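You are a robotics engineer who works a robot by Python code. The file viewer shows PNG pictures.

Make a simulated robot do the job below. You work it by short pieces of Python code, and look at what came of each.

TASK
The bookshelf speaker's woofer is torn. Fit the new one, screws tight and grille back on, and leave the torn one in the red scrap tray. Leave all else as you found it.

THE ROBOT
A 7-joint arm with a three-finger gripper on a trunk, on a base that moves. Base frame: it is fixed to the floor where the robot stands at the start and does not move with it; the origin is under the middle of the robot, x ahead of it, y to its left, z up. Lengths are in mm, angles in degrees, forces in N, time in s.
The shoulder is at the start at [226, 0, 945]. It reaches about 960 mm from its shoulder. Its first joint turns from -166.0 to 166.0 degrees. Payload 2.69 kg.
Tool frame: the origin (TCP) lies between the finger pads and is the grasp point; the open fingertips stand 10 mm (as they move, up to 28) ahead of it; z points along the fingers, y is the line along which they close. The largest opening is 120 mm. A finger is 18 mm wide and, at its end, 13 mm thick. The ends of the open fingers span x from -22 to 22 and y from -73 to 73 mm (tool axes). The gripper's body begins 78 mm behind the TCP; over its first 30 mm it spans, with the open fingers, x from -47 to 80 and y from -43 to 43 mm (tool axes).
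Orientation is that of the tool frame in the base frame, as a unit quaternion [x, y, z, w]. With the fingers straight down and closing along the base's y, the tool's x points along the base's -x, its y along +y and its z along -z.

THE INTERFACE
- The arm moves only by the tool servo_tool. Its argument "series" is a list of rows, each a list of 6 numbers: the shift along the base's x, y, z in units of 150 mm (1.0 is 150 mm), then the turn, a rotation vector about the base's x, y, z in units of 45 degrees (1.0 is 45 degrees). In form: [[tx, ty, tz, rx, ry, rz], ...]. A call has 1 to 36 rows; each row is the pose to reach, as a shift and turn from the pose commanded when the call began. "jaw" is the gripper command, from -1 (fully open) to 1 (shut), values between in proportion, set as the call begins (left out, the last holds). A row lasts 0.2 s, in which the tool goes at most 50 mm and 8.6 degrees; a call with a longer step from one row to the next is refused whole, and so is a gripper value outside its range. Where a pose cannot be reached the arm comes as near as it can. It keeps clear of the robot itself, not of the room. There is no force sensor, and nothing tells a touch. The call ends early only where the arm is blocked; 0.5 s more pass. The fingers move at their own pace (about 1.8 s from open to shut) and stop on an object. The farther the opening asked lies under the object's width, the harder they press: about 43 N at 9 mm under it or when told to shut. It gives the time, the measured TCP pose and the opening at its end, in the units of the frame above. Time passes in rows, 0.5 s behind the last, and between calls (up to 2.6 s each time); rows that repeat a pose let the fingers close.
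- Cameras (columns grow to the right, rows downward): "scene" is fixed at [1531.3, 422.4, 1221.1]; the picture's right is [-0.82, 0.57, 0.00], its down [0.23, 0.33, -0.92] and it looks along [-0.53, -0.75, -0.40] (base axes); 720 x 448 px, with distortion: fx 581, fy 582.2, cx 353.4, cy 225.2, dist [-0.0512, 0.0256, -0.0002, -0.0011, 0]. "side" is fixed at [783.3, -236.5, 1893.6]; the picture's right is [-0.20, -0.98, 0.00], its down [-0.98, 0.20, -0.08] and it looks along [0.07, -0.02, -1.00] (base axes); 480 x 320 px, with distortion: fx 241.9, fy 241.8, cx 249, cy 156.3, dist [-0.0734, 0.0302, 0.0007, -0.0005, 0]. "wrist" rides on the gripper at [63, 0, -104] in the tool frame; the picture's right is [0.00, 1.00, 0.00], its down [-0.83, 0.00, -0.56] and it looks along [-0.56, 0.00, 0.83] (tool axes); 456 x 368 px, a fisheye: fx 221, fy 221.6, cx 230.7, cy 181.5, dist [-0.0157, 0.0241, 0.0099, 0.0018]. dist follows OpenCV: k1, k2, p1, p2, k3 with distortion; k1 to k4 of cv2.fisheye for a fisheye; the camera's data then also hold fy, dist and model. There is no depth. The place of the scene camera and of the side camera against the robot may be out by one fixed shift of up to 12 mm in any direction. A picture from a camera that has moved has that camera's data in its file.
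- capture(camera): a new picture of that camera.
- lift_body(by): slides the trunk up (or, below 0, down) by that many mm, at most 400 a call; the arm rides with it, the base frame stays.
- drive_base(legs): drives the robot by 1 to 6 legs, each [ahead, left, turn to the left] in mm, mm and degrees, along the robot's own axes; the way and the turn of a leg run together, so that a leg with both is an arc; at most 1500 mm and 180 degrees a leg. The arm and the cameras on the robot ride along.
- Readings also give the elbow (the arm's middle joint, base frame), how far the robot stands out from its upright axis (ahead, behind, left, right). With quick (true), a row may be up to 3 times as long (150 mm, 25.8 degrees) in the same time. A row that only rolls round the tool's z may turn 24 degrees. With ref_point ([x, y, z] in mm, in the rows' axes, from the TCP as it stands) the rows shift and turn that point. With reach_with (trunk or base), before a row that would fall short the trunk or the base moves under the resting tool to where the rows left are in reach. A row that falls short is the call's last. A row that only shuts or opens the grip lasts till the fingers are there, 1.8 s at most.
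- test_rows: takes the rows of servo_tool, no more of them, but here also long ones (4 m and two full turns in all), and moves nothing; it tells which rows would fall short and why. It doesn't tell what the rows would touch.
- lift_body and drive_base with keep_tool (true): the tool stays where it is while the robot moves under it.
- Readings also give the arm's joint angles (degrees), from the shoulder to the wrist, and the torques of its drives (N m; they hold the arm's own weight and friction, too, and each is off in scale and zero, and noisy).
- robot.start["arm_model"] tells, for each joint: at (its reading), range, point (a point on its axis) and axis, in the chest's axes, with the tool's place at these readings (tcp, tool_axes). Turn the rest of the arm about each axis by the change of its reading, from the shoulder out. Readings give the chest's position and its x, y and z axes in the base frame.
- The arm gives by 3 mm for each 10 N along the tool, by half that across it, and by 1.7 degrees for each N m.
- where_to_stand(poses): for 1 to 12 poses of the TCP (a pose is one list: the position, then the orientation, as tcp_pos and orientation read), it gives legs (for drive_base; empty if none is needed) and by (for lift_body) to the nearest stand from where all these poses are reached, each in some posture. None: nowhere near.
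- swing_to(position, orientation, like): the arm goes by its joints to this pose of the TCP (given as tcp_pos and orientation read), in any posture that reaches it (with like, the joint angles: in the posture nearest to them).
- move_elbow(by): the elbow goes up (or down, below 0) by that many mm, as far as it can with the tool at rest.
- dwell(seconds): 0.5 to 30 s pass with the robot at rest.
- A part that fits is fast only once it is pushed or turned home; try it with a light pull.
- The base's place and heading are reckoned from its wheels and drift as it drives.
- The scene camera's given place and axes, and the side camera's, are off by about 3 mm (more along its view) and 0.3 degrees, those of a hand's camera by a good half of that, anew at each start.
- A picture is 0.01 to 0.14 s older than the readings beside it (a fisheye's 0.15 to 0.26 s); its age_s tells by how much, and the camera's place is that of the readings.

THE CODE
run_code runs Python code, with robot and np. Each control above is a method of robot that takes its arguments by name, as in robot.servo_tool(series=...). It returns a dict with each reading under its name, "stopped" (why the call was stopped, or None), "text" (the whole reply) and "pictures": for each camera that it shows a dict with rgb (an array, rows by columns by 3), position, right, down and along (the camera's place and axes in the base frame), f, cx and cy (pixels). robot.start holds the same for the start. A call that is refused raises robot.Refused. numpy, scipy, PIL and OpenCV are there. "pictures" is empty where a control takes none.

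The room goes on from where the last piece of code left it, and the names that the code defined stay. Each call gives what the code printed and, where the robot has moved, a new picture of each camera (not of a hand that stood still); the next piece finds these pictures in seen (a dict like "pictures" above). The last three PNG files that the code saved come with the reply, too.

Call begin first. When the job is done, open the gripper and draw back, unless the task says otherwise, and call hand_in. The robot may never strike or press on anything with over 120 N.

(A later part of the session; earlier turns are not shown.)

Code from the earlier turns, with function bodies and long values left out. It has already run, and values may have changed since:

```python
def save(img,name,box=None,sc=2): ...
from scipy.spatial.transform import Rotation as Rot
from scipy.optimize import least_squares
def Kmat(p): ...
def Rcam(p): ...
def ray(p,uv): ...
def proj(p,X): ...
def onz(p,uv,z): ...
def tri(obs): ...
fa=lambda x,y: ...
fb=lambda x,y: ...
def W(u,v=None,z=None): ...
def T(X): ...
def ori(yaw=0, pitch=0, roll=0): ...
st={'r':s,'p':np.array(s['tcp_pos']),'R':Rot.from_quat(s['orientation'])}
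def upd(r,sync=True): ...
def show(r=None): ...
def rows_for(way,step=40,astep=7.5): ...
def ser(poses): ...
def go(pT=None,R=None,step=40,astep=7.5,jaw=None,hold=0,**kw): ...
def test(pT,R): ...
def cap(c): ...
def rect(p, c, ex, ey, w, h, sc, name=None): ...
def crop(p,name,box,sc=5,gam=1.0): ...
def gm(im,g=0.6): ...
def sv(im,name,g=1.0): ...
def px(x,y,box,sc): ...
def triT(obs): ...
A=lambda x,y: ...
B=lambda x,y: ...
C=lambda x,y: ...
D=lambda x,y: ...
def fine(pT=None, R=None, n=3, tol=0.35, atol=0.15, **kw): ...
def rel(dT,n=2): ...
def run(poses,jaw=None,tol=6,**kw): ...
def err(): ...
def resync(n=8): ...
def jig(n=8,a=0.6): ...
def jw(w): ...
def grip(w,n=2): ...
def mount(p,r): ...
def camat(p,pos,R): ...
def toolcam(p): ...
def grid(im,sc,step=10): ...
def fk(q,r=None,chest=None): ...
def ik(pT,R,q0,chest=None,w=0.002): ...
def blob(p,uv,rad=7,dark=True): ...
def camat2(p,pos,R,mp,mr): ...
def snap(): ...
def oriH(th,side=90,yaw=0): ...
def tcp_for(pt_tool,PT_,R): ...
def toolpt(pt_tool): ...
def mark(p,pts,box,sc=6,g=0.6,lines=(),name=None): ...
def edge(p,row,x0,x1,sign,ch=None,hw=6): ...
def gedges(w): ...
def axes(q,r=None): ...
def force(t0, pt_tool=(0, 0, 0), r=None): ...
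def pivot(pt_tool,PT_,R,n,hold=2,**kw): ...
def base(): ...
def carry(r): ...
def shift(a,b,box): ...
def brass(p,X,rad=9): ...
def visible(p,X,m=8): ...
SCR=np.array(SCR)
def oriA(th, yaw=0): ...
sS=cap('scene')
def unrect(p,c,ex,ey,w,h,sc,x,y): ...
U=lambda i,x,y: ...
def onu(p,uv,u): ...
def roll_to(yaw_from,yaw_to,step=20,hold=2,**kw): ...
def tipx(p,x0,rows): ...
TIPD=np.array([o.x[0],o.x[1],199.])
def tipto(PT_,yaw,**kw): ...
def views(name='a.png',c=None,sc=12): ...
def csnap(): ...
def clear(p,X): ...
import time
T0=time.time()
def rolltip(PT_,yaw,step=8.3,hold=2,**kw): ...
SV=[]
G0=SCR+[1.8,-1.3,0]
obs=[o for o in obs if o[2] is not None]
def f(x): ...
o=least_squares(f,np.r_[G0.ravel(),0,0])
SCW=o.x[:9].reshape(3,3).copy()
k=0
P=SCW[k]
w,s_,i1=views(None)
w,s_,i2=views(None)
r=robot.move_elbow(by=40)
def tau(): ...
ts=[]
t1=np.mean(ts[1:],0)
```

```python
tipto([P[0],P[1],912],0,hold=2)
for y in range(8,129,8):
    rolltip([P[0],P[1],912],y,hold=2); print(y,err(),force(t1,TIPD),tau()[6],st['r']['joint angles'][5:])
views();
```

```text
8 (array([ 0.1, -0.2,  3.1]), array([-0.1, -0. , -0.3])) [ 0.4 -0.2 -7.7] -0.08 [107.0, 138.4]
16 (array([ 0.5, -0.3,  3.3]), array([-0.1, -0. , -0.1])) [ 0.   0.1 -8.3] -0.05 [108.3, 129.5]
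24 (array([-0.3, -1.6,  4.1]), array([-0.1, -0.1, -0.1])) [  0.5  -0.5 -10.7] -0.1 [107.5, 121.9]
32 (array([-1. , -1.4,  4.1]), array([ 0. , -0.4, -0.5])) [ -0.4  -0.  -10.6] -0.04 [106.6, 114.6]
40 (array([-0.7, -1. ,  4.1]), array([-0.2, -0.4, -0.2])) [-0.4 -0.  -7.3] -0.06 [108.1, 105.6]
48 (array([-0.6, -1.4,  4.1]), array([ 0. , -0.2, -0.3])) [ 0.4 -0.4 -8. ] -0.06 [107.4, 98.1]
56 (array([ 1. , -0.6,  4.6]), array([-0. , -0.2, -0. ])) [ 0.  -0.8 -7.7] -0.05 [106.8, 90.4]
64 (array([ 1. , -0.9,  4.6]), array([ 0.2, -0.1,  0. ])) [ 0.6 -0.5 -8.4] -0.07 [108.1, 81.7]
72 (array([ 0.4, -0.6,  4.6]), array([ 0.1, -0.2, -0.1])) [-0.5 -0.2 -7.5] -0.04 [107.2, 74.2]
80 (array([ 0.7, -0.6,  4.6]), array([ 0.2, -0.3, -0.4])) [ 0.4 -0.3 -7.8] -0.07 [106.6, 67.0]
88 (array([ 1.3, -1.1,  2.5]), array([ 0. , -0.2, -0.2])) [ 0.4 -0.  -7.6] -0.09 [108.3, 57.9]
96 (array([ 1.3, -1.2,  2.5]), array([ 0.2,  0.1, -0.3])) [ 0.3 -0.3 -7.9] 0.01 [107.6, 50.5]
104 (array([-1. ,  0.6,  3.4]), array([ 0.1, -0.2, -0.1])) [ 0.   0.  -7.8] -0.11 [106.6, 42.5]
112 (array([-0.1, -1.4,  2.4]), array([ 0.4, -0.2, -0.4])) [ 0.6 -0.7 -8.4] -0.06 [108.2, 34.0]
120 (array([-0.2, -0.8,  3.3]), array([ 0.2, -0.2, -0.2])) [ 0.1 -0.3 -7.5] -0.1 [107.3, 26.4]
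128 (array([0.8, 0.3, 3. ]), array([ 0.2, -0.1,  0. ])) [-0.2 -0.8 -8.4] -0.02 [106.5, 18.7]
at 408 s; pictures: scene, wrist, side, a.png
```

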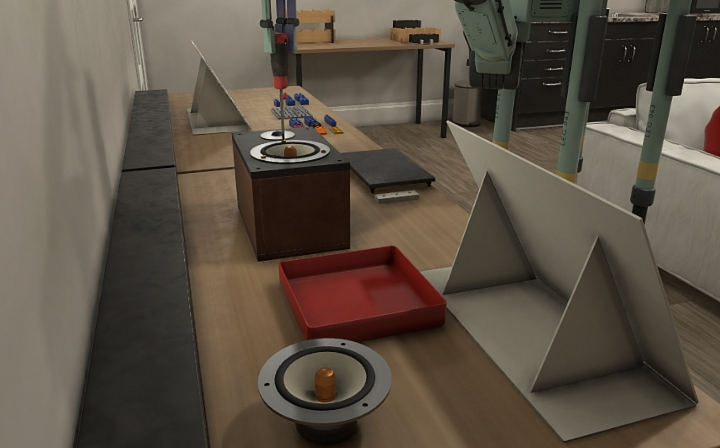

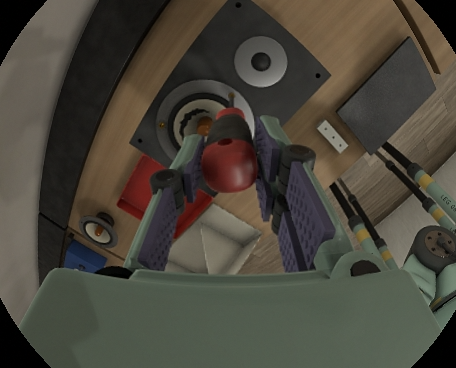

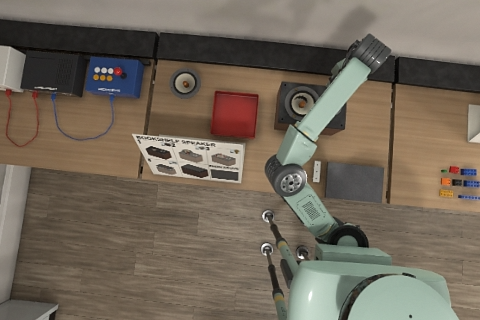

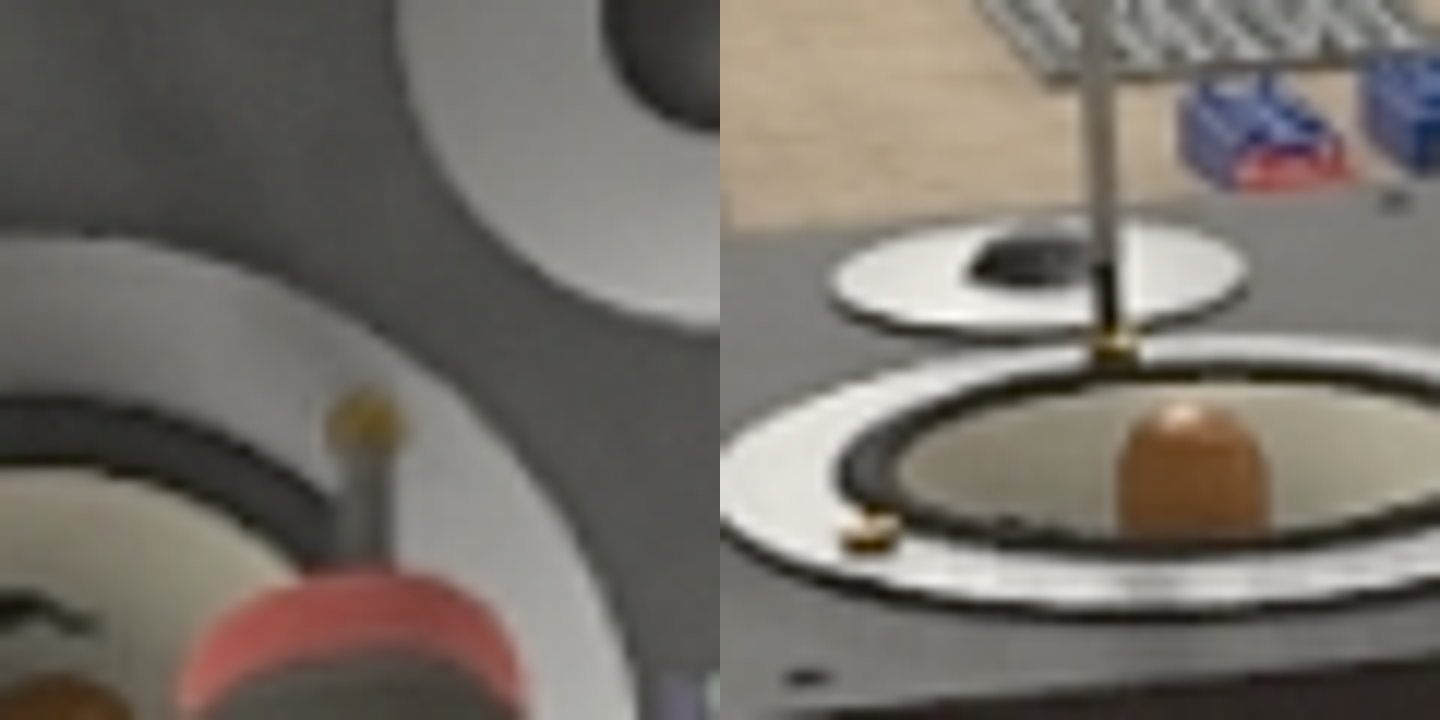

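```python
for y in range(152,321,24):
    rolltip([P[0],P[1],912],y,hold=1); print(y,err(),force(t1,TIPD),tau()[6],st['r']['joint angles'][5:])
sIn=cap('scene')
for z in (914,916,917,918,920,924,930):
    tipto([P[0],P[1],z],320,hold=2); print(z,err(),force(t1,TIPD))
def avg(c,n=4): 
    ps=[cap(c) for i in range(n)]; p=dict(ps[0]); p['rgb']=np.mean([q['rgb'] for q in ps],0).round().astype(np.uint8); return p
sOut=avg('scene')
bx=(272,128,296,150)
sv(np.hstack([crop(p,None,bx,24,0.8) for p in (sS,sIn,sOut)]),'a.png')
```

```text
152 (array([ 0.5, -0.1,  3.1]), array([ 0.3, -0.3, -0.1])) [ 0.6 -1.4 -9.2] -0.07 [106.4, -5.2]
176 (array([ 1. , -0.5,  3.1]), array([ 0.3, -0.1, -0.3])) [  0.8  -0.5 -11.2] -0.11 [106.6, -28.8]
200 (array([ 0.5, -0.1,  3.3]), array([ 0.1,  0. , -0. ])) [  0.1   0.2 -10.1] -0.07 [106.7, -53.0]
224 (array([ 0.9, -0.3,  3.3]), array([ 0.2,  0.1, -0.1])) [  0.3  -0.4 -11.1] -0.01 [106.7, -76.8]
248 (array([-0. , -0. ,  3.4]), array([ 0.2,  0.2, -0.3])) [  0.2   0.  -10.5] -0.11 [106.6, -100.9]
272 (array([ 0. , -0.5,  3.4]), array([ 0. ,  0.2, -0. ])) [  0.3  -0.4 -10.3] -0.09 [106.5, -125.0]
296 (array([0.2, 0.4, 3.4]), array([ 0.1,  0.2, -0.1])) [ 0.7 -0.6 -8.2] -0.05 [106.4, -148.9]
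320 (array([-1.2, -0.7,  4.6]), array([-0.1, -0.1, -0.1])) [  0.6  -0.3 -10.2] -0.06 [104.1, -171.8]
914 (array([-0.6, -0.6,  0.8]), array([ 0. ,  0.1, -0.1])) [ 0.7  0.2 -5.2]
916 (array([-0.6, -0.6, -1.2]), array([ 0. ,  0.1, -0.1])) [ 0.5  0.1 -0.2]
917 (array([ 0.5, -0.4,  0.2]), array([-0.2,  0.2, -0.1])) [0.3 0.7 0.4]
918 (array([ 1.3,  0.4, -0.4]), array([ 0. ,  0. , -0.1])) [-0.  -0.1  0.1]
920 (array([ 0. , -0.3,  1.3]), array([ 0. ,  0. , -0.1])) [-0.2 -0.   1.4]
924 (array([ 1.8,  0.3, -0.1]), array([ 0. ,  0. , -0.1])) [ 0.   0.1 -0.8]
930 (array([ 1.3,  1.8, -0.6]), array([ 0. ,  0. , -0.1])) [ 0.  -0.2 -0.3]
at 422 s; pictures: scene, wrist, side, a.png
```

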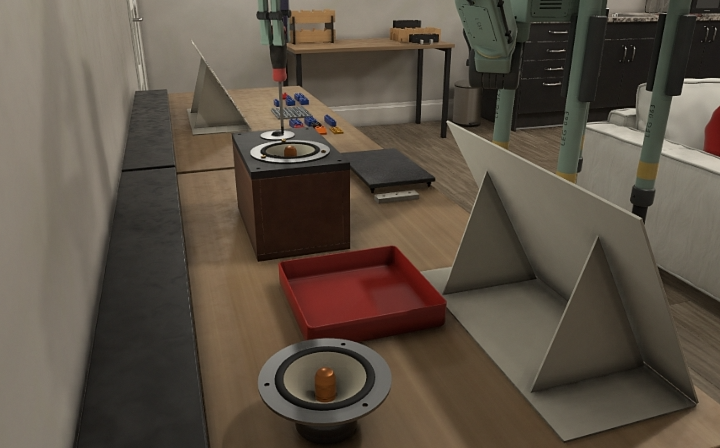

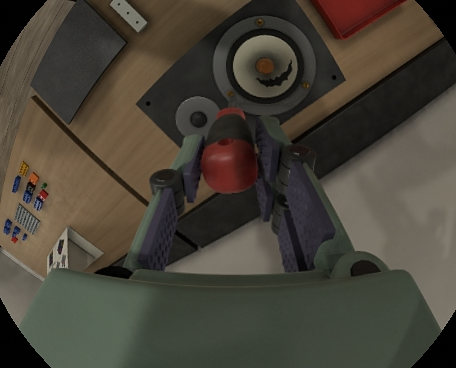

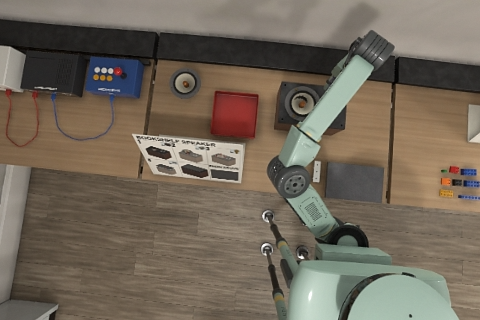

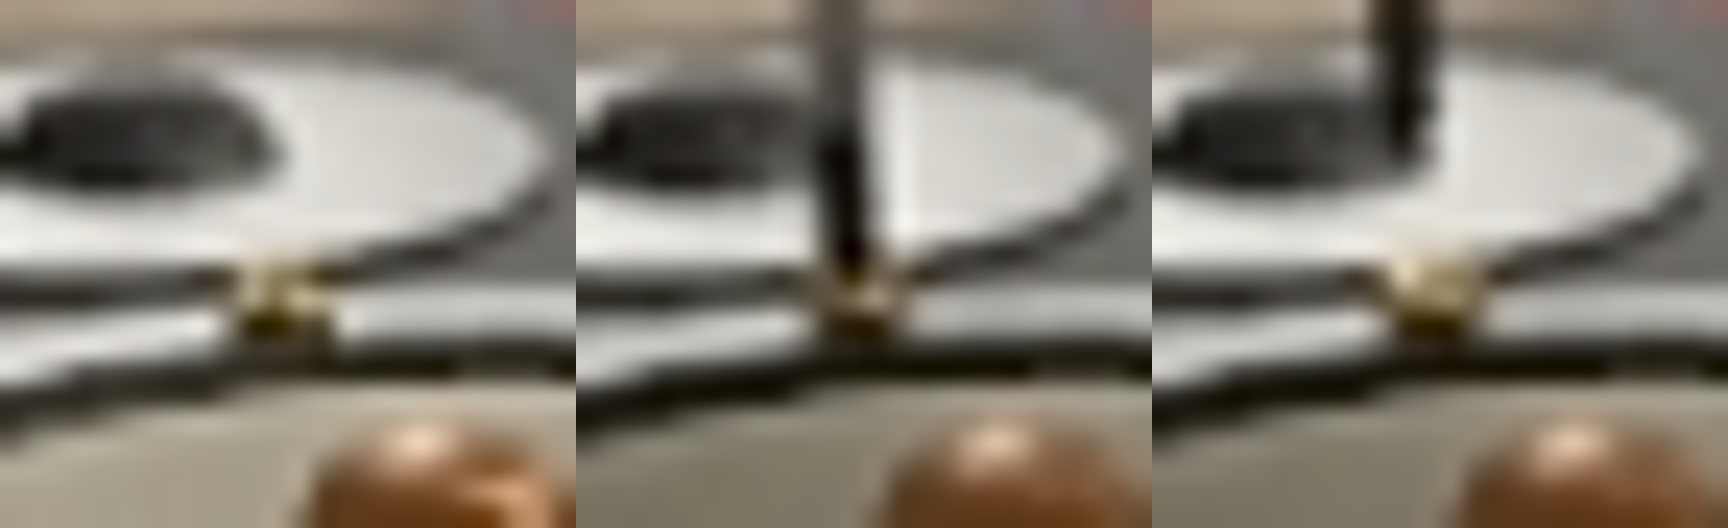

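```python
def yellow(p,uv,up=14,dn=5,hw=5):
    x0,y0=int(round(uv[0])),int(round(uv[1])); im=p['rgb'][y0-up:y0+dn,x0-hw:x0+hw+1].astype(float)
    y=np.minimum(im[...,0],im[...,1]*1.25)-im[...,2]; y=y-0.14*im.mean(2); y[im[...,0]>1.5*im[...,1]+8]=0
    w=np.clip(y-8,0,25); Y,X=np.mgrid[y0-up:y0+dn,x0-hw:x0+hw+1]
    return np.array([(w*X).sum()/max(w.sum(),1e-6),(w*Y).sum()/max(w.sum(),1e-6),w.sum()]).round(2)
SUV=[(283,140),(263,156),(323,151)]
print([yellow(p,SUV[0],5,4).tolist() for p in (sS,sOut)])
def rollback(yaw):
    y0=st['yaw']; n=int(np.ceil(abs(yaw-y0)/23)); p=st['p'].copy()
    if n: run([(p,ori(y0+(yaw-y0)*i/n,0)) for i in range(1,n+1)])
    st['yaw']=yaw
def seat(P,zc,press=4.5):
    # hover, take the torque zero, go down to zc-press
    y=st['yaw']; tipto([P[0],P[1],zc+4],y,hold=2); tipto([P[0],P[1],zc+2],y,hold=2); t=tau()
    tipto([P[0],P[1],zc-press],y,step=2,hold=2); return t
def stroke(P,zc,y0,y1,pitch=0.8,press=4.5,lift=7,chunks=4):
    rollback(y0); t=seat(P,zc,press); out=[]
    out.append((round(err()[0][2],1),force(t,TIPD)[2],round(tau()[6],2)))
    for i in range(1,chunks+1):
        y=y0+(y1-y0)*i/chunks; rolltip([P[0],P[1],zc-press+pitch*(y-y0)/360],y,hold=0)
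        out.append((round(err()[0][2],1),force(t,TIPD)[2],round(tau()[6],2)))
    zc=zc+pitch*(y1-y0)/360
    tipto([P[0],P[1],zc+lift],y1,step=3,hold=1)
    return zc,[tuple(float(a) for a in x) for x in out]
st['yaw']=320; zc=916.8; ims=[]
for i in range(3):
    zc,out=stroke(P,zc,-15,315); s_=avg('scene',2); print(round(zc,1),out,yellow(s_,SUV[0],6,4).tolist()); ims.append(crop(s_,None,(272,122,296,150),20,0.8))
sv(np.hstack(ims),'a.png')
```

```text
[[283.56, 140.32, 277.55], [283.35, 140.08, 280.92]]
917.5 [(4.3, -11.5, -0.07), (3.8, -11.9, -0.1), (3.1, -9.3, -0.07), (3.4, -9.6, -0.09), (3.4, -9.3, -0.07)] [283.4, 139.99, 216.75]
918.3 [(4.6, -11.2, -0.09), (4.5, -11.1, -0.08), (3.7, -7.9, -0.04), (3.3, -7.6, -0.05), (3.1, -8.6, -0.1)] [283.48, 139.87, 216.49]
919.0 [(4.8, -10.4, -0.05), (4.0, -11.0, -0.04), (3.2, -8.8, -0.07), (3.0, -5.1, -0.11), (2.2, -6.3, -0.09)] [283.4, 139.35, 241.99]
at 475 s; pictures: scene, wrist, side, a.png
```

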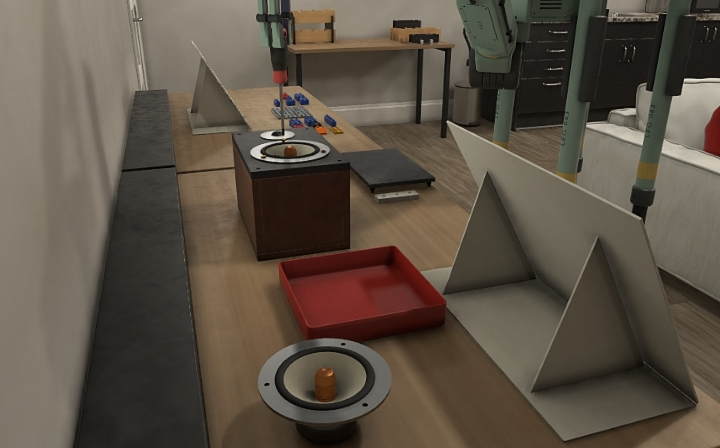

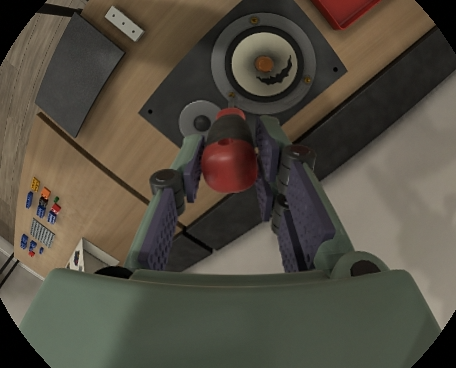

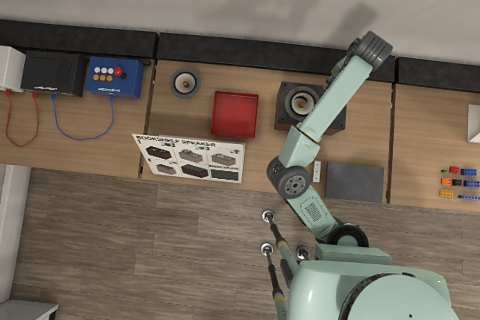

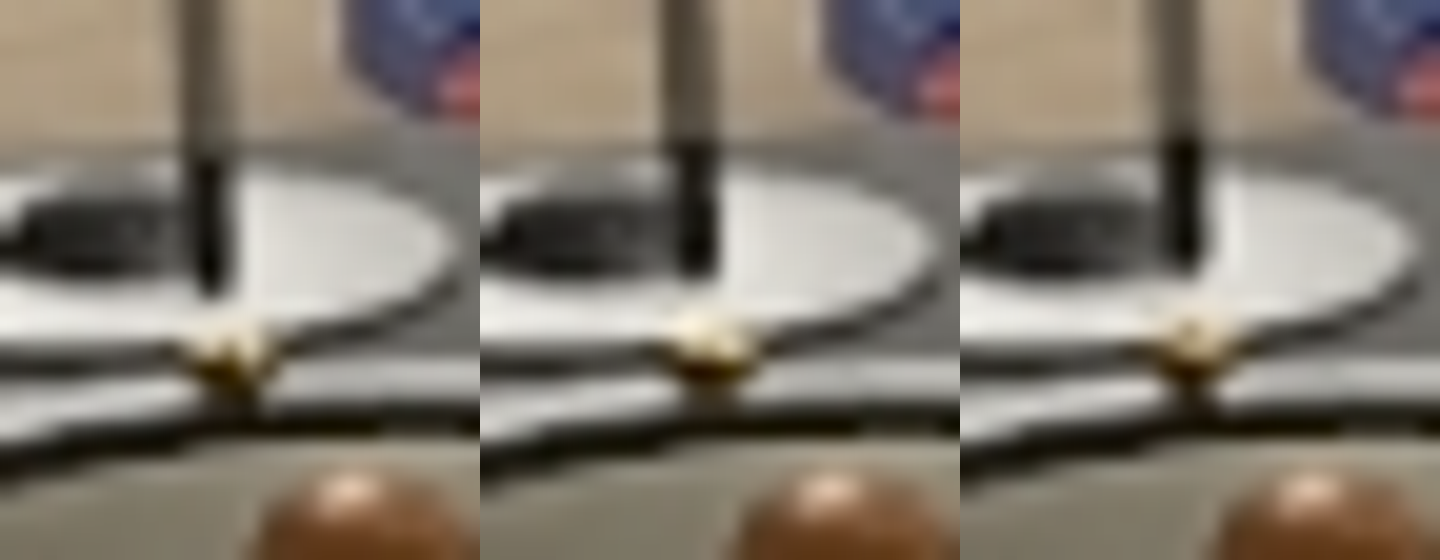

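```python
ims=[]; zc=918.5
for i in range(3):
    zc,out=stroke(P,zc,-15,315,pitch=0.7); s_=avg('scene',2); yv=yellow(s_,SUV[0],9,4); print(round(zc,1),out,yv.tolist()); ims.append(crop(s_,None,(272,122,296,150),20,0.8))
    if yv[1]<137: break
sv(np.hstack(ims),'a.png')
```

```text
919.1 [(4.8, -10.8, -0.08), (3.0, -10.7, -0.09), (2.8, -8.5, -0.1), (4.6, -8.4, -0.11), (4.6, -8.8, -0.1)] [283.44, 139.2, 226.63]
919.8 [(4.3, -10.5, -0.05), (4.2, -10.2, -0.09), (3.3, -8.5, -0.13), (2.8, -8.2, -0.01), (2.0, -8.4, -0.11)] [283.22, 139.32, 248.24]
920.4 [(3.3, -11.6, -0.07), (3.6, -8.5, -0.01), (4.4, -8.2, -0.04), (2.2, -5.4, -0.12), (1.0, -7.2, -0.09)] [283.27, 139.08, 163.99]
at 529 s; pictures: scene, wrist, side, a.png
```

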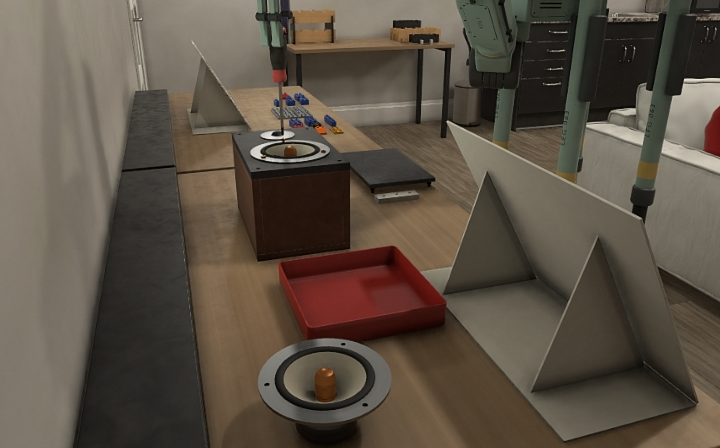

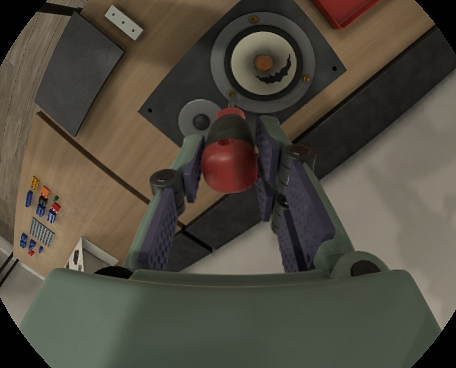

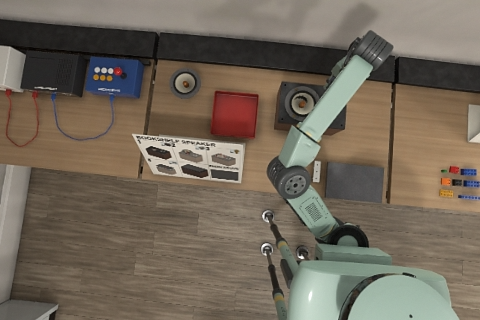

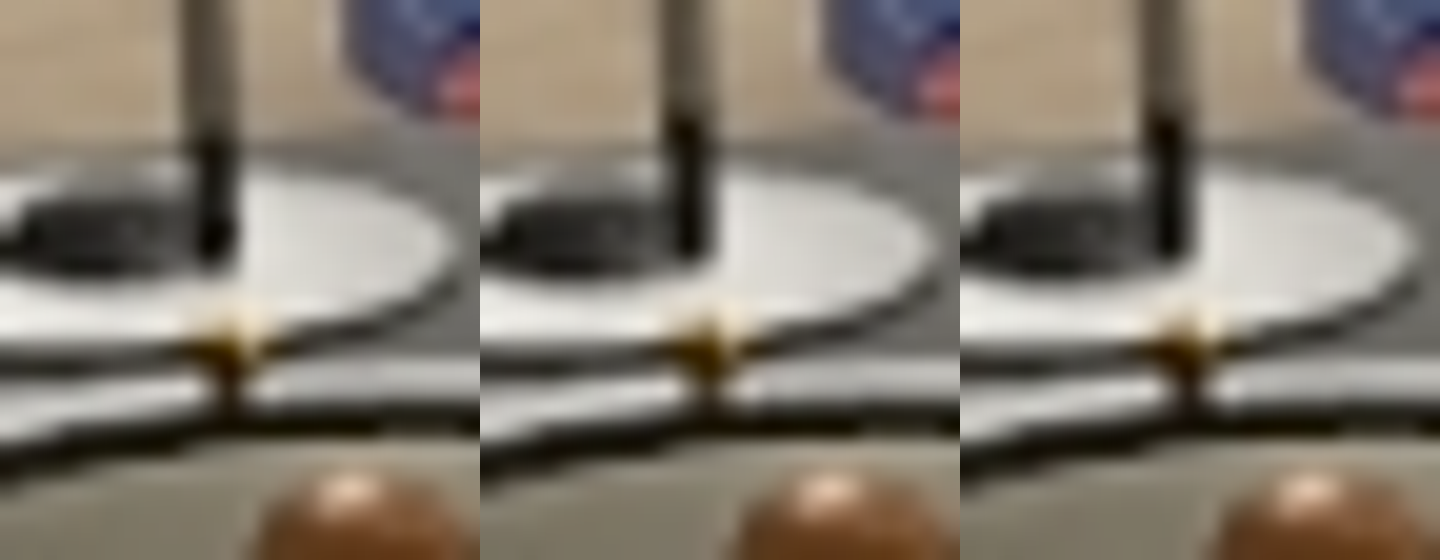

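```python
ims=[crop(s_,None,(272,122,296,150),18,0.8)]; zc=919.8
for i in range(3):
    zc,out=stroke(P,zc,-15,315,pitch=0.7); s_=avg('scene',3); yv=yellow(s_,SUV[0],9,4); print(round(zc,1),out,yv.tolist()); ims.append(crop(s_,None,(272,122,296,150),18,0.8))
    if yv[1]<137: break
sv(np.hstack(ims),'a.png')
```

```text
920.4 [(3.5, -6.4, -0.04), (3.7, -6.7, -0.1), (0.2, -5.3, -0.13), (2.1, -5.0, -0.12), (2.7, -5.1, -0.04)] [283.53, 139.45, 278.81]
921.1 [(2.5, -4.7, -0.03), (3.4, -4.9, -0.07), (3.0, -5.3, -0.08), (2.3, -3.6, -0.08), (1.8, -4.0, -0.05)] [283.22, 139.34, 220.64]
921.7 [(1.8, -4.0, -0.08), (2.3, -7.2, -0.03), (1.7, -4.7, -0.09), (0.8, -1.3, -0.1), (1.1, -1.7, -0.06)] [283.51, 139.59, 274.96]
at 582 s; pictures: scene, wrist, side, a.png
```

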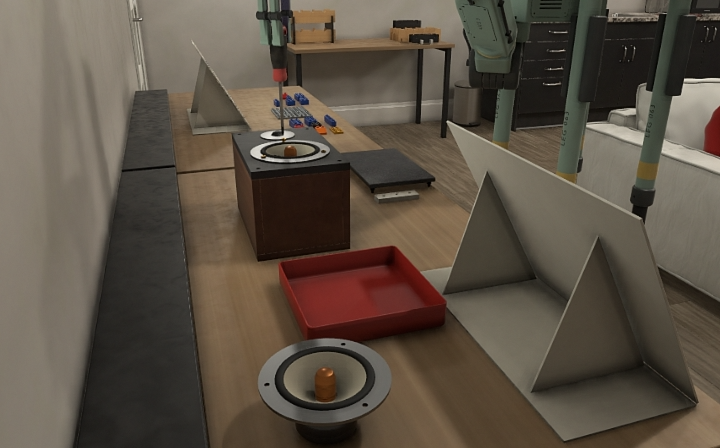

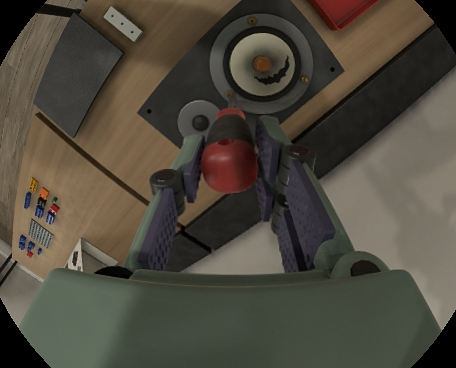

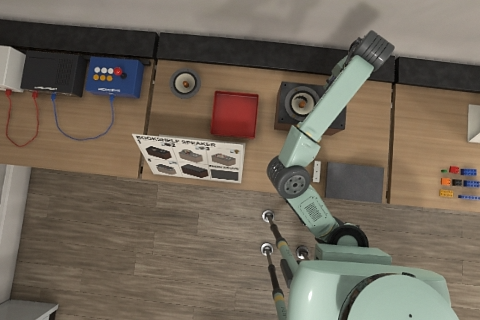

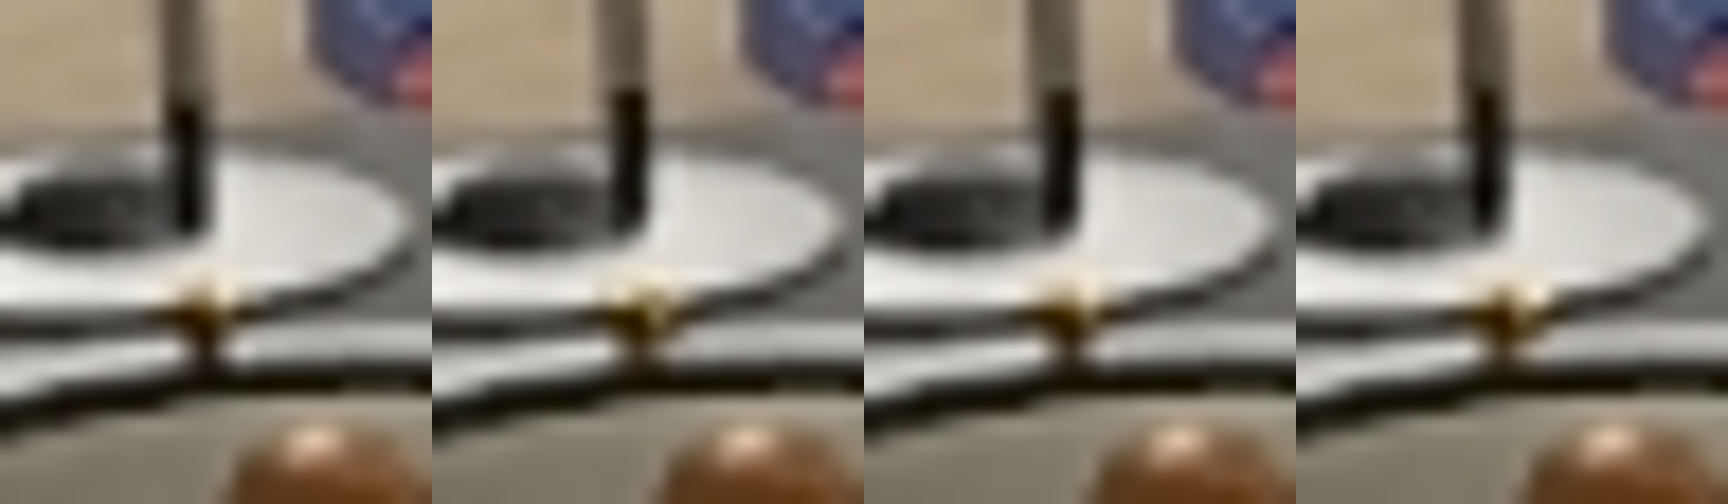

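```python
def offs(P,z,yaws):
    # lateral offset of the screw from the tip, from the wrist picture's column at several yaws
    A=[];b=[];ims=[]
    for y in yaws:
        rolltip([P[0],P[1],z],y); w=csnap(); uv=brass(w,[P[0],P[1],z-6],5)
        d=(uv[0]-231.1)*316/221; yt=T(st['R'].apply([0,1,0]))[:2]; A.append(yt); b.append(d); ims.append(crop(w,None,(216,80,246,110),12,0.7))
    x=np.linalg.lstsq(np.array(A),np.array(b),rcond=None)[0]; print('col offsets',np.round(b,2).tolist(),'->',x.round(2).tolist())
    return x,np.hstack(ims)
def yrange():
    c=st['r']['joint angles'][6]+st['yaw']; return c-163,c+163
rolltip([P[0],P[1],932],315); P=SCW[2].copy()
rolltip([P[0],P[1],930],270)
x,im=offs(P,923,[270,180,90,0]); P[:2]+=x; print(P,yrange(),st['r']['joint angles'])
r=robot.move_elbow(by=30); st['r']=r; print(r['joint angles'],yrange())
tipto([P[0],P[1],922],0,hold=2); w,s_,i2=views(None); sv(im,'a.png'); sv(i2,'b.png')
```

```text
col offsets [0.17, 0.96, 0.23, -1.53] -> [-0.03, -1.24]
[1073.4 -156.8  916.4] (-11.5, 314.5) [-67.7, 113.3, 64.3, 85.5, 66.0, 115.3, 151.5]
[-70.0, 118.4, 69.1, 85.4, 61.1, 110.6, 154.1] (-8.900000000000006, 317.1)
at 595 s; pictures: scene, wrist, side, a.png, b.png
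```

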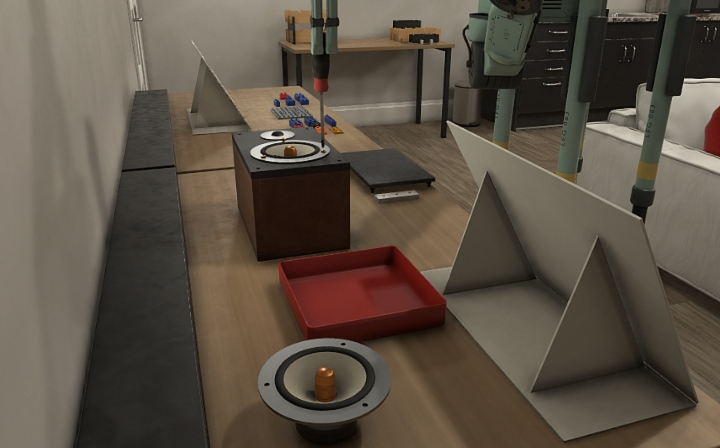

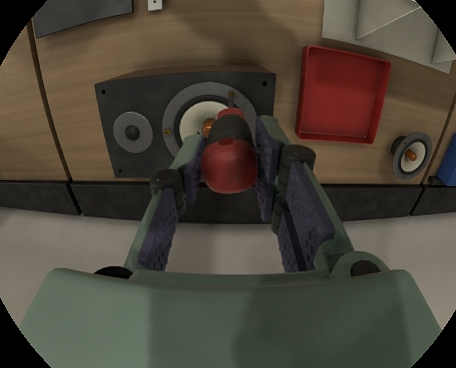

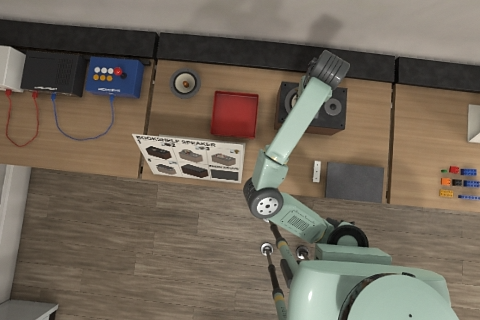

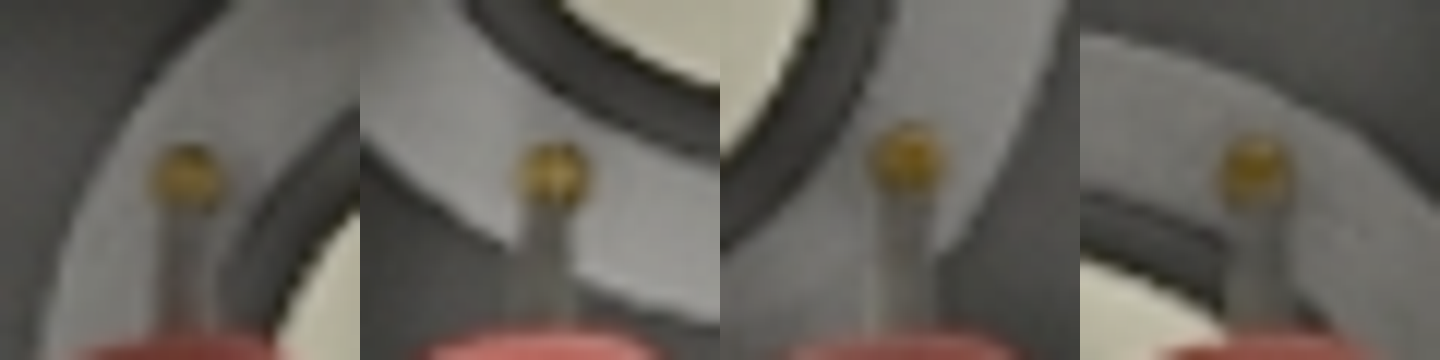

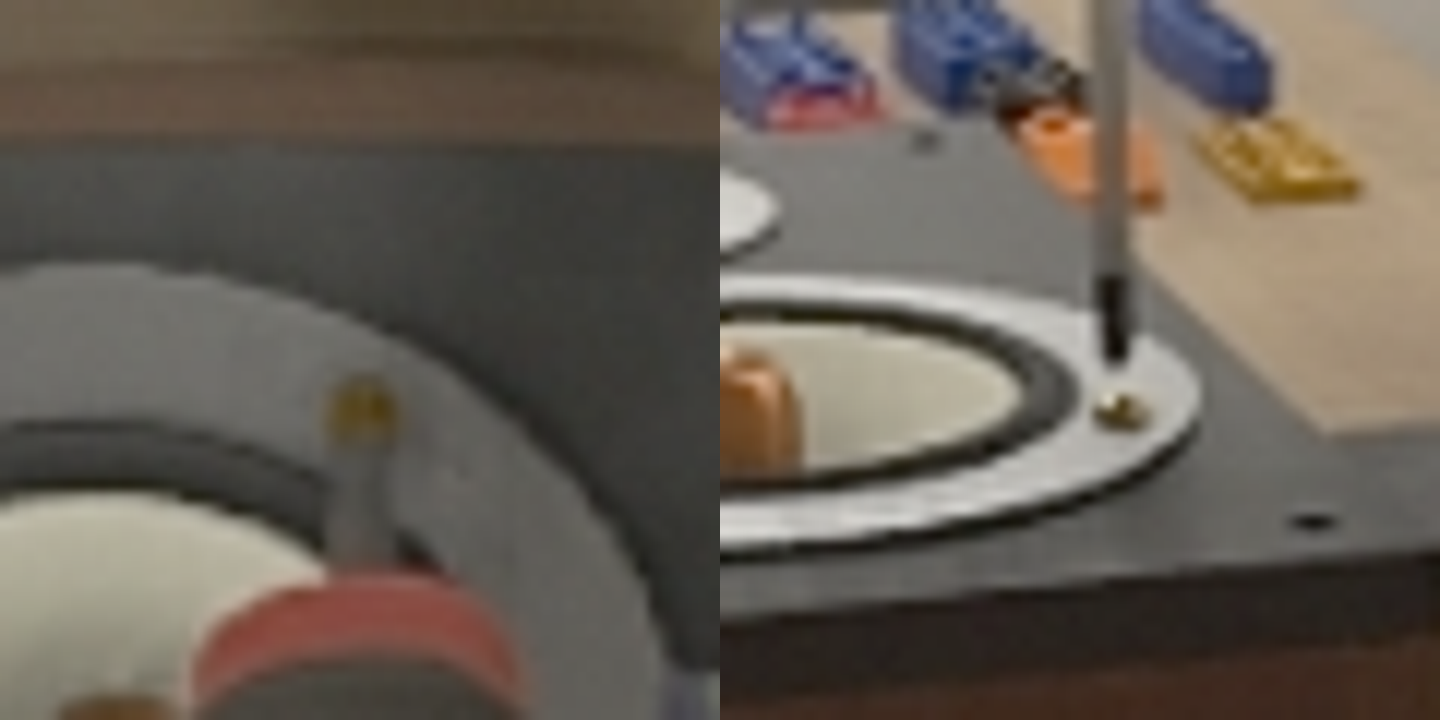

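```python
SCW[2]=P
s_=avg('scene',3); bx2=(311,135,335,159); ims=[crop(s_,None,bx2,10,0.8)]; print(yellow(s_,SUV[2],7,4).tolist())
zc=916.2
for i in range(6):
    zc,out=stroke(P,zc,-6,312,pitch=0.8,chunks=(12 if i==0 else 3)); zc=min(zc,918.3); s_=avg('scene',3); yv=yellow(s_,SUV[2],7,4); print(round(zc,1),out,yv.tolist()); ims.append(crop(s_,None,bx2,10,0.8))
sv(np.hstack(ims),'a.png')
```

```text
[323.19, 150.92, 138.74]
916.9 [(2.9, -5.1, -0.04), (3.7, -6.1, -0.06), (3.7, -6.6, -0.02), (4.1, -6.1, -0.07), (4.1, -6.1, -0.1), (3.5, -6.5, -0.08), (2.7, -6.5, -0.03), (2.2, -6.3, -0.07), (3.1, -3.9, -0.11), (3.6, -7.0, -0.13), (3.6, -7.8, -0.06), (3.7, -4.7, -0.11), (3.1, -6.5, -0.1)] [322.91, 150.41, 136.07]
917.6 [(4.1, -9.5, -0.08), (2.8, -5.2, -0.07), (2.9, -7.7, -0.08), (2.8, -4.2, -0.08)] [323.01, 150.05, 173.8]
918.3 [(4.2, -4.8, -0.09), (3.4, -4.0, -0.07), (2.3, -4.1, -0.09), (2.9, -4.6, -0.07)] [323.17, 150.09, 234.35]
918.3 [(4.1, -8.3, -0.09), (1.4, -4.7, -0.09), (2.1, -5.0, -0.1), (2.3, -7.8, -0.08)] [323.05, 149.88, 282.08]
918.3 [(5.7, -9.8, -0.1), (2.9, -7.0, -0.09), (3.2, -7.5, -0.08), (3.6, -6.6, -0.04)] [323.01, 149.43, 221.98]
918.3 [(5.0, -10.1, -0.1), (4.6, -10.0, -0.06), (2.7, -8.9, -0.1), (3.8, -6.4, -0.02)] [323.02, 149.57, 261.57]
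at 697 s; pictures: scene, wrist, side, a.png
```

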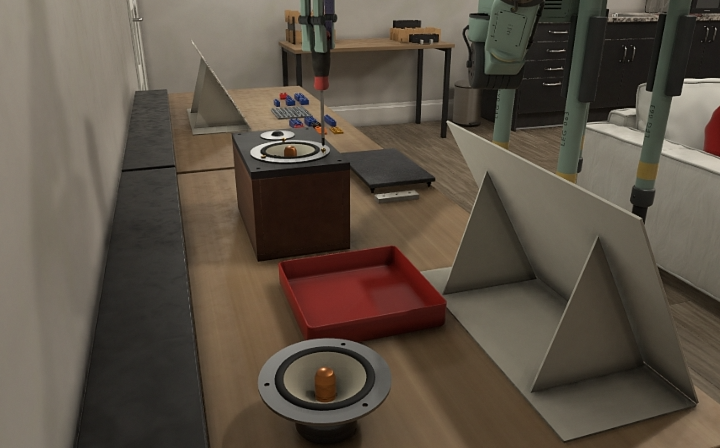

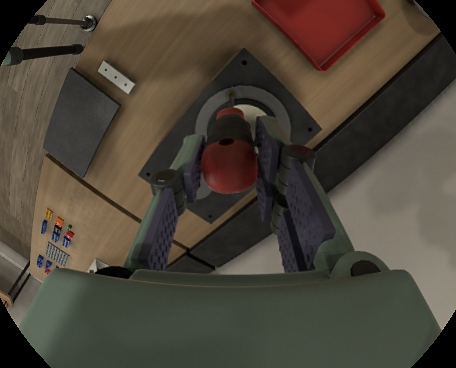

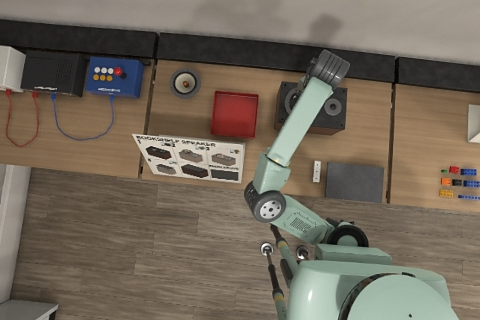

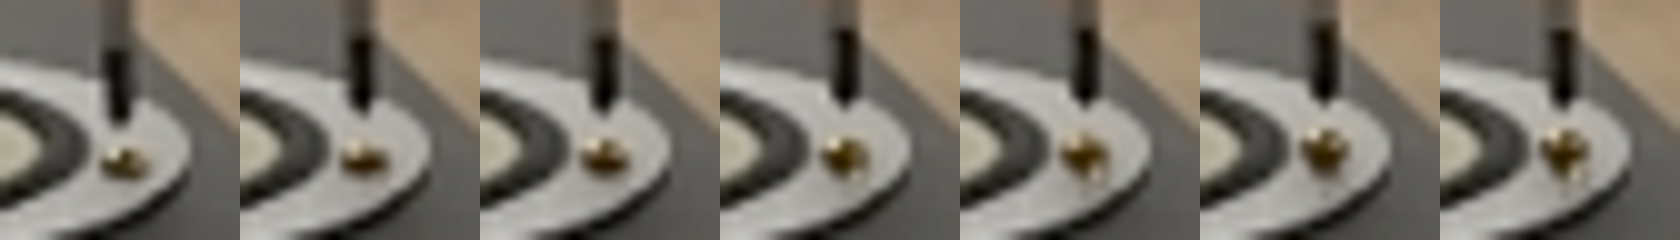

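```python
zc,out=stroke(P,918.0,-6,312,pitch=0.8,chunks=2); s_=avg('scene',3); print(out,yellow(s_,SUV[2],7,4).tolist())
rolltip([P[0],P[1],929],312); P=SCW[1].copy()
rolltip([P[0],P[1],929],270); show()
x,im=offs(P,923,[270,180,90,10]); P[:2]+=x; print(P,yrange(),st['r']['joint angles'])
r=robot.move_elbow(by=30); st['r']=r; print(r['joint angles'],yrange())
tipto([P[0],P[1],922],10,hold=2); w,s_,i2=views(None); sv(im,'a.png'); sv(i2,'b.png')
```

```text
[(4.1, -12.5, -0.08), (3.4, -8.4, -0.06), (4.4, -8.6, -0.06)] [323.13, 149.26, 231.71]
t 716.0 T [1184.8 -155.1 1128.6] ypr [-89.9  -0.3  -0. ] grip 33.3 stopped None
   q [-48.0, 117.6, 78.6, 55.9, 72.1, 114.2, -104.5] tau [0.25, 29.54, -6.19, -2.54, -0.13, -0.09, -0.1] elbowT [ 860.7 -105.6 1209.8]
col offsets [0.23, 2.05, 1.24, -1.0] -> [-0.55, -1.58]
[1184.6 -158.1  914.9] (1.5999999999999943, 327.6) [-48.0, 115.2, 74.9, 56.8, 75.1, 115.4, 154.6]
[-49.2, 122.3, 87.7, 56.8, 62.8, 108.6, 157.2] (4.199999999999989, 330.2)
at 726 s; pictures: scene, wrist, side, a.png, b.png
```

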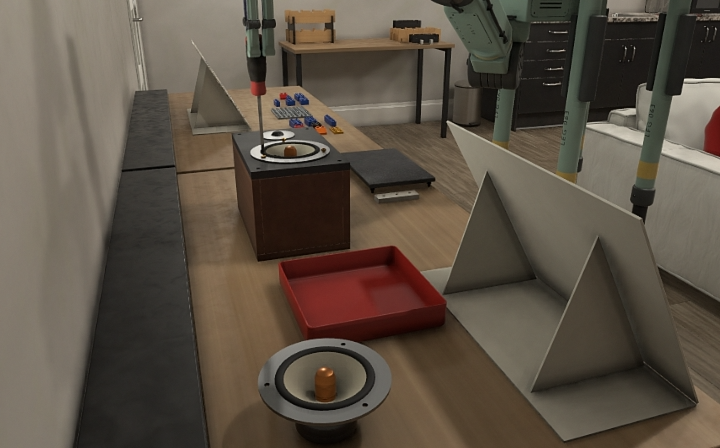

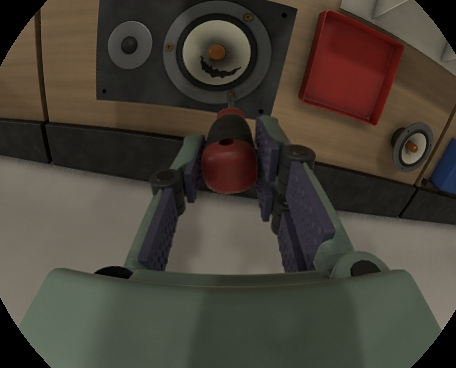

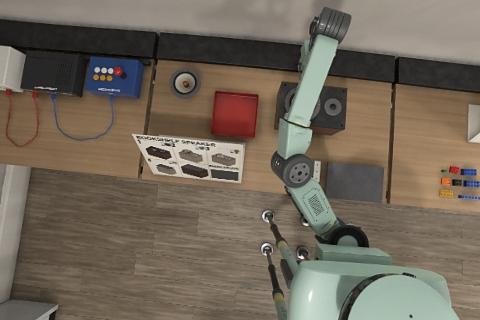

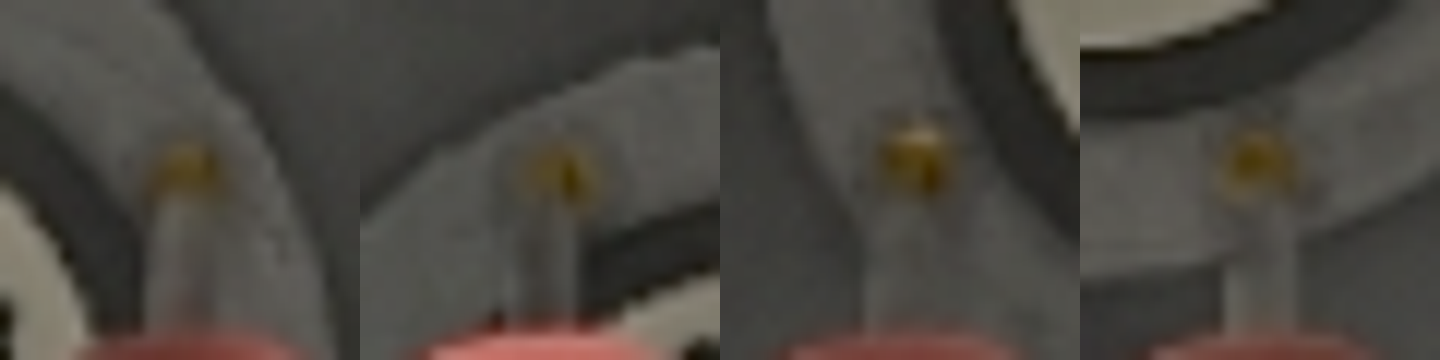

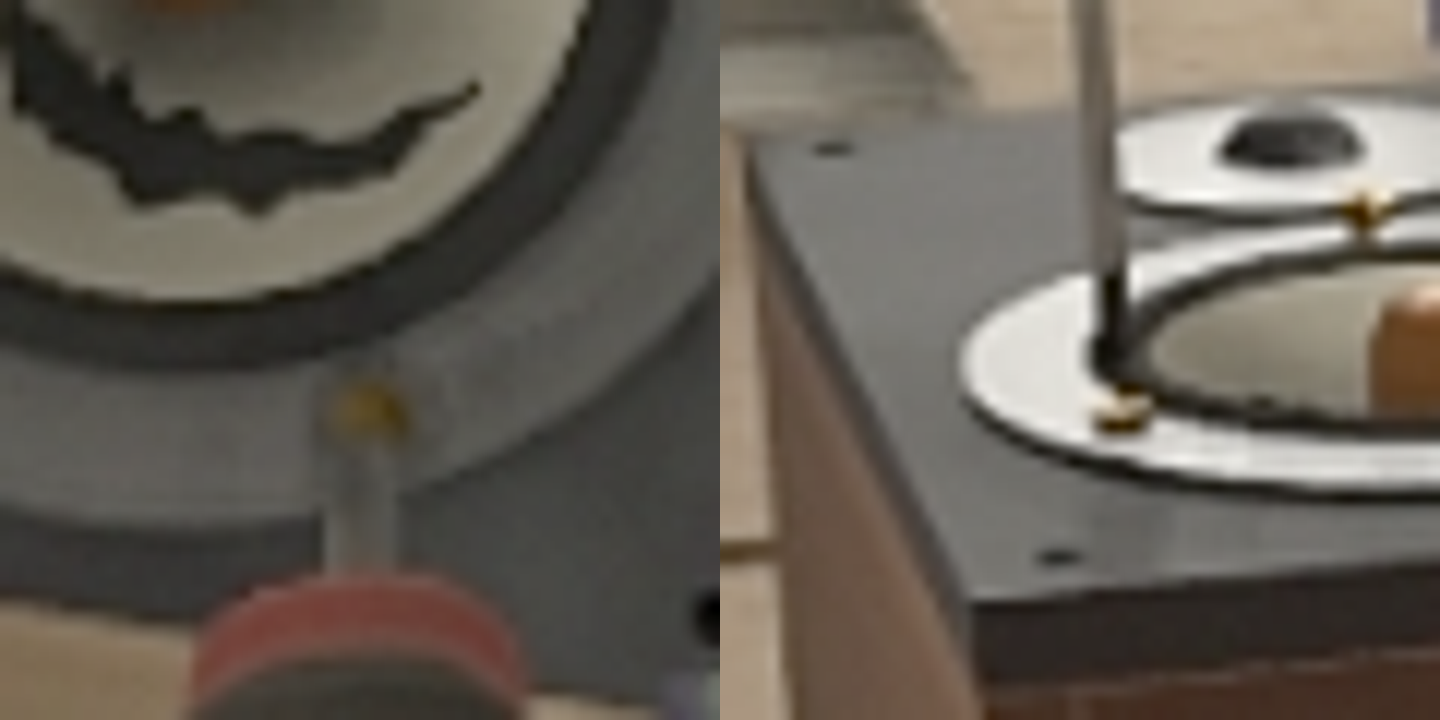

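```python
P[:2]=[1184.4,-157.5]; SCW[1]=P
s_=avg('scene',3); bx1=(251,141,275,165); ims=[crop(s_,None,bx1,9,0.8)]; print(yellow(s_,SUV[1],7,4).tolist())
zc=915.8
for i in range(7):
    zc,out=stroke(P,zc,8,324,pitch=0.7,chunks=3); zc=min(zc,918.0); s_=avg('scene',3); yv=yellow(s_,SUV[1],7,4); print(round(zc,1),out,yv.tolist()); ims.append(crop(s_,None,bx1,9,0.8))
sv(np.hstack(ims),'a.png')
```

```text
[263.54, 155.46, 206.04]
916.4 [(4.0, -7.4, -0.09), (3.5, -4.8, -0.08), (3.6, -4.8, -0.08), (3.1, -4.5, -0.06)] [263.22, 155.5, 190.16]
917.0 [(4.7, -6.0, -0.05), (3.2, -5.8, -0.07), (3.0, -9.2, -0.07), (3.1, -6.1, -0.1)] [263.54, 154.97, 318.08]
917.6 [(5.0, -7.4, -0.03), (3.5, -5.5, -0.08), (4.1, -5.3, 0.02), (2.9, -4.8, -0.04)] [263.37, 155.02, 289.43]
918.0 [(4.8, -8.7, -0.09), (4.0, -8.3, -0.06), (2.2, -6.1, -0.09), (3.2, -4.9, -0.03)] [263.46, 154.94, 321.9]
918.0 [(4.1, -8.0, -0.05), (4.1, -8.0, -0.07), (3.6, -5.7, -0.09), (3.2, -4.8, -0.08)] [263.35, 154.62, 387.01]
918.0 [(5.0, -9.8, -0.06), (4.2, -6.7, -0.09), (4.3, -6.4, -0.08), (3.2, -6.4, -0.09)] [263.23, 154.41, 368.18]
918.0 [(4.5, -10.7, -0.06), (5.7, -10.6, -0.13), (3.8, -7.8, -0.02), (4.6, -5.2, -0.05)] [263.29, 154.45, 321.97]
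at 839 s; pictures: scene, wrist, side, a.png
```

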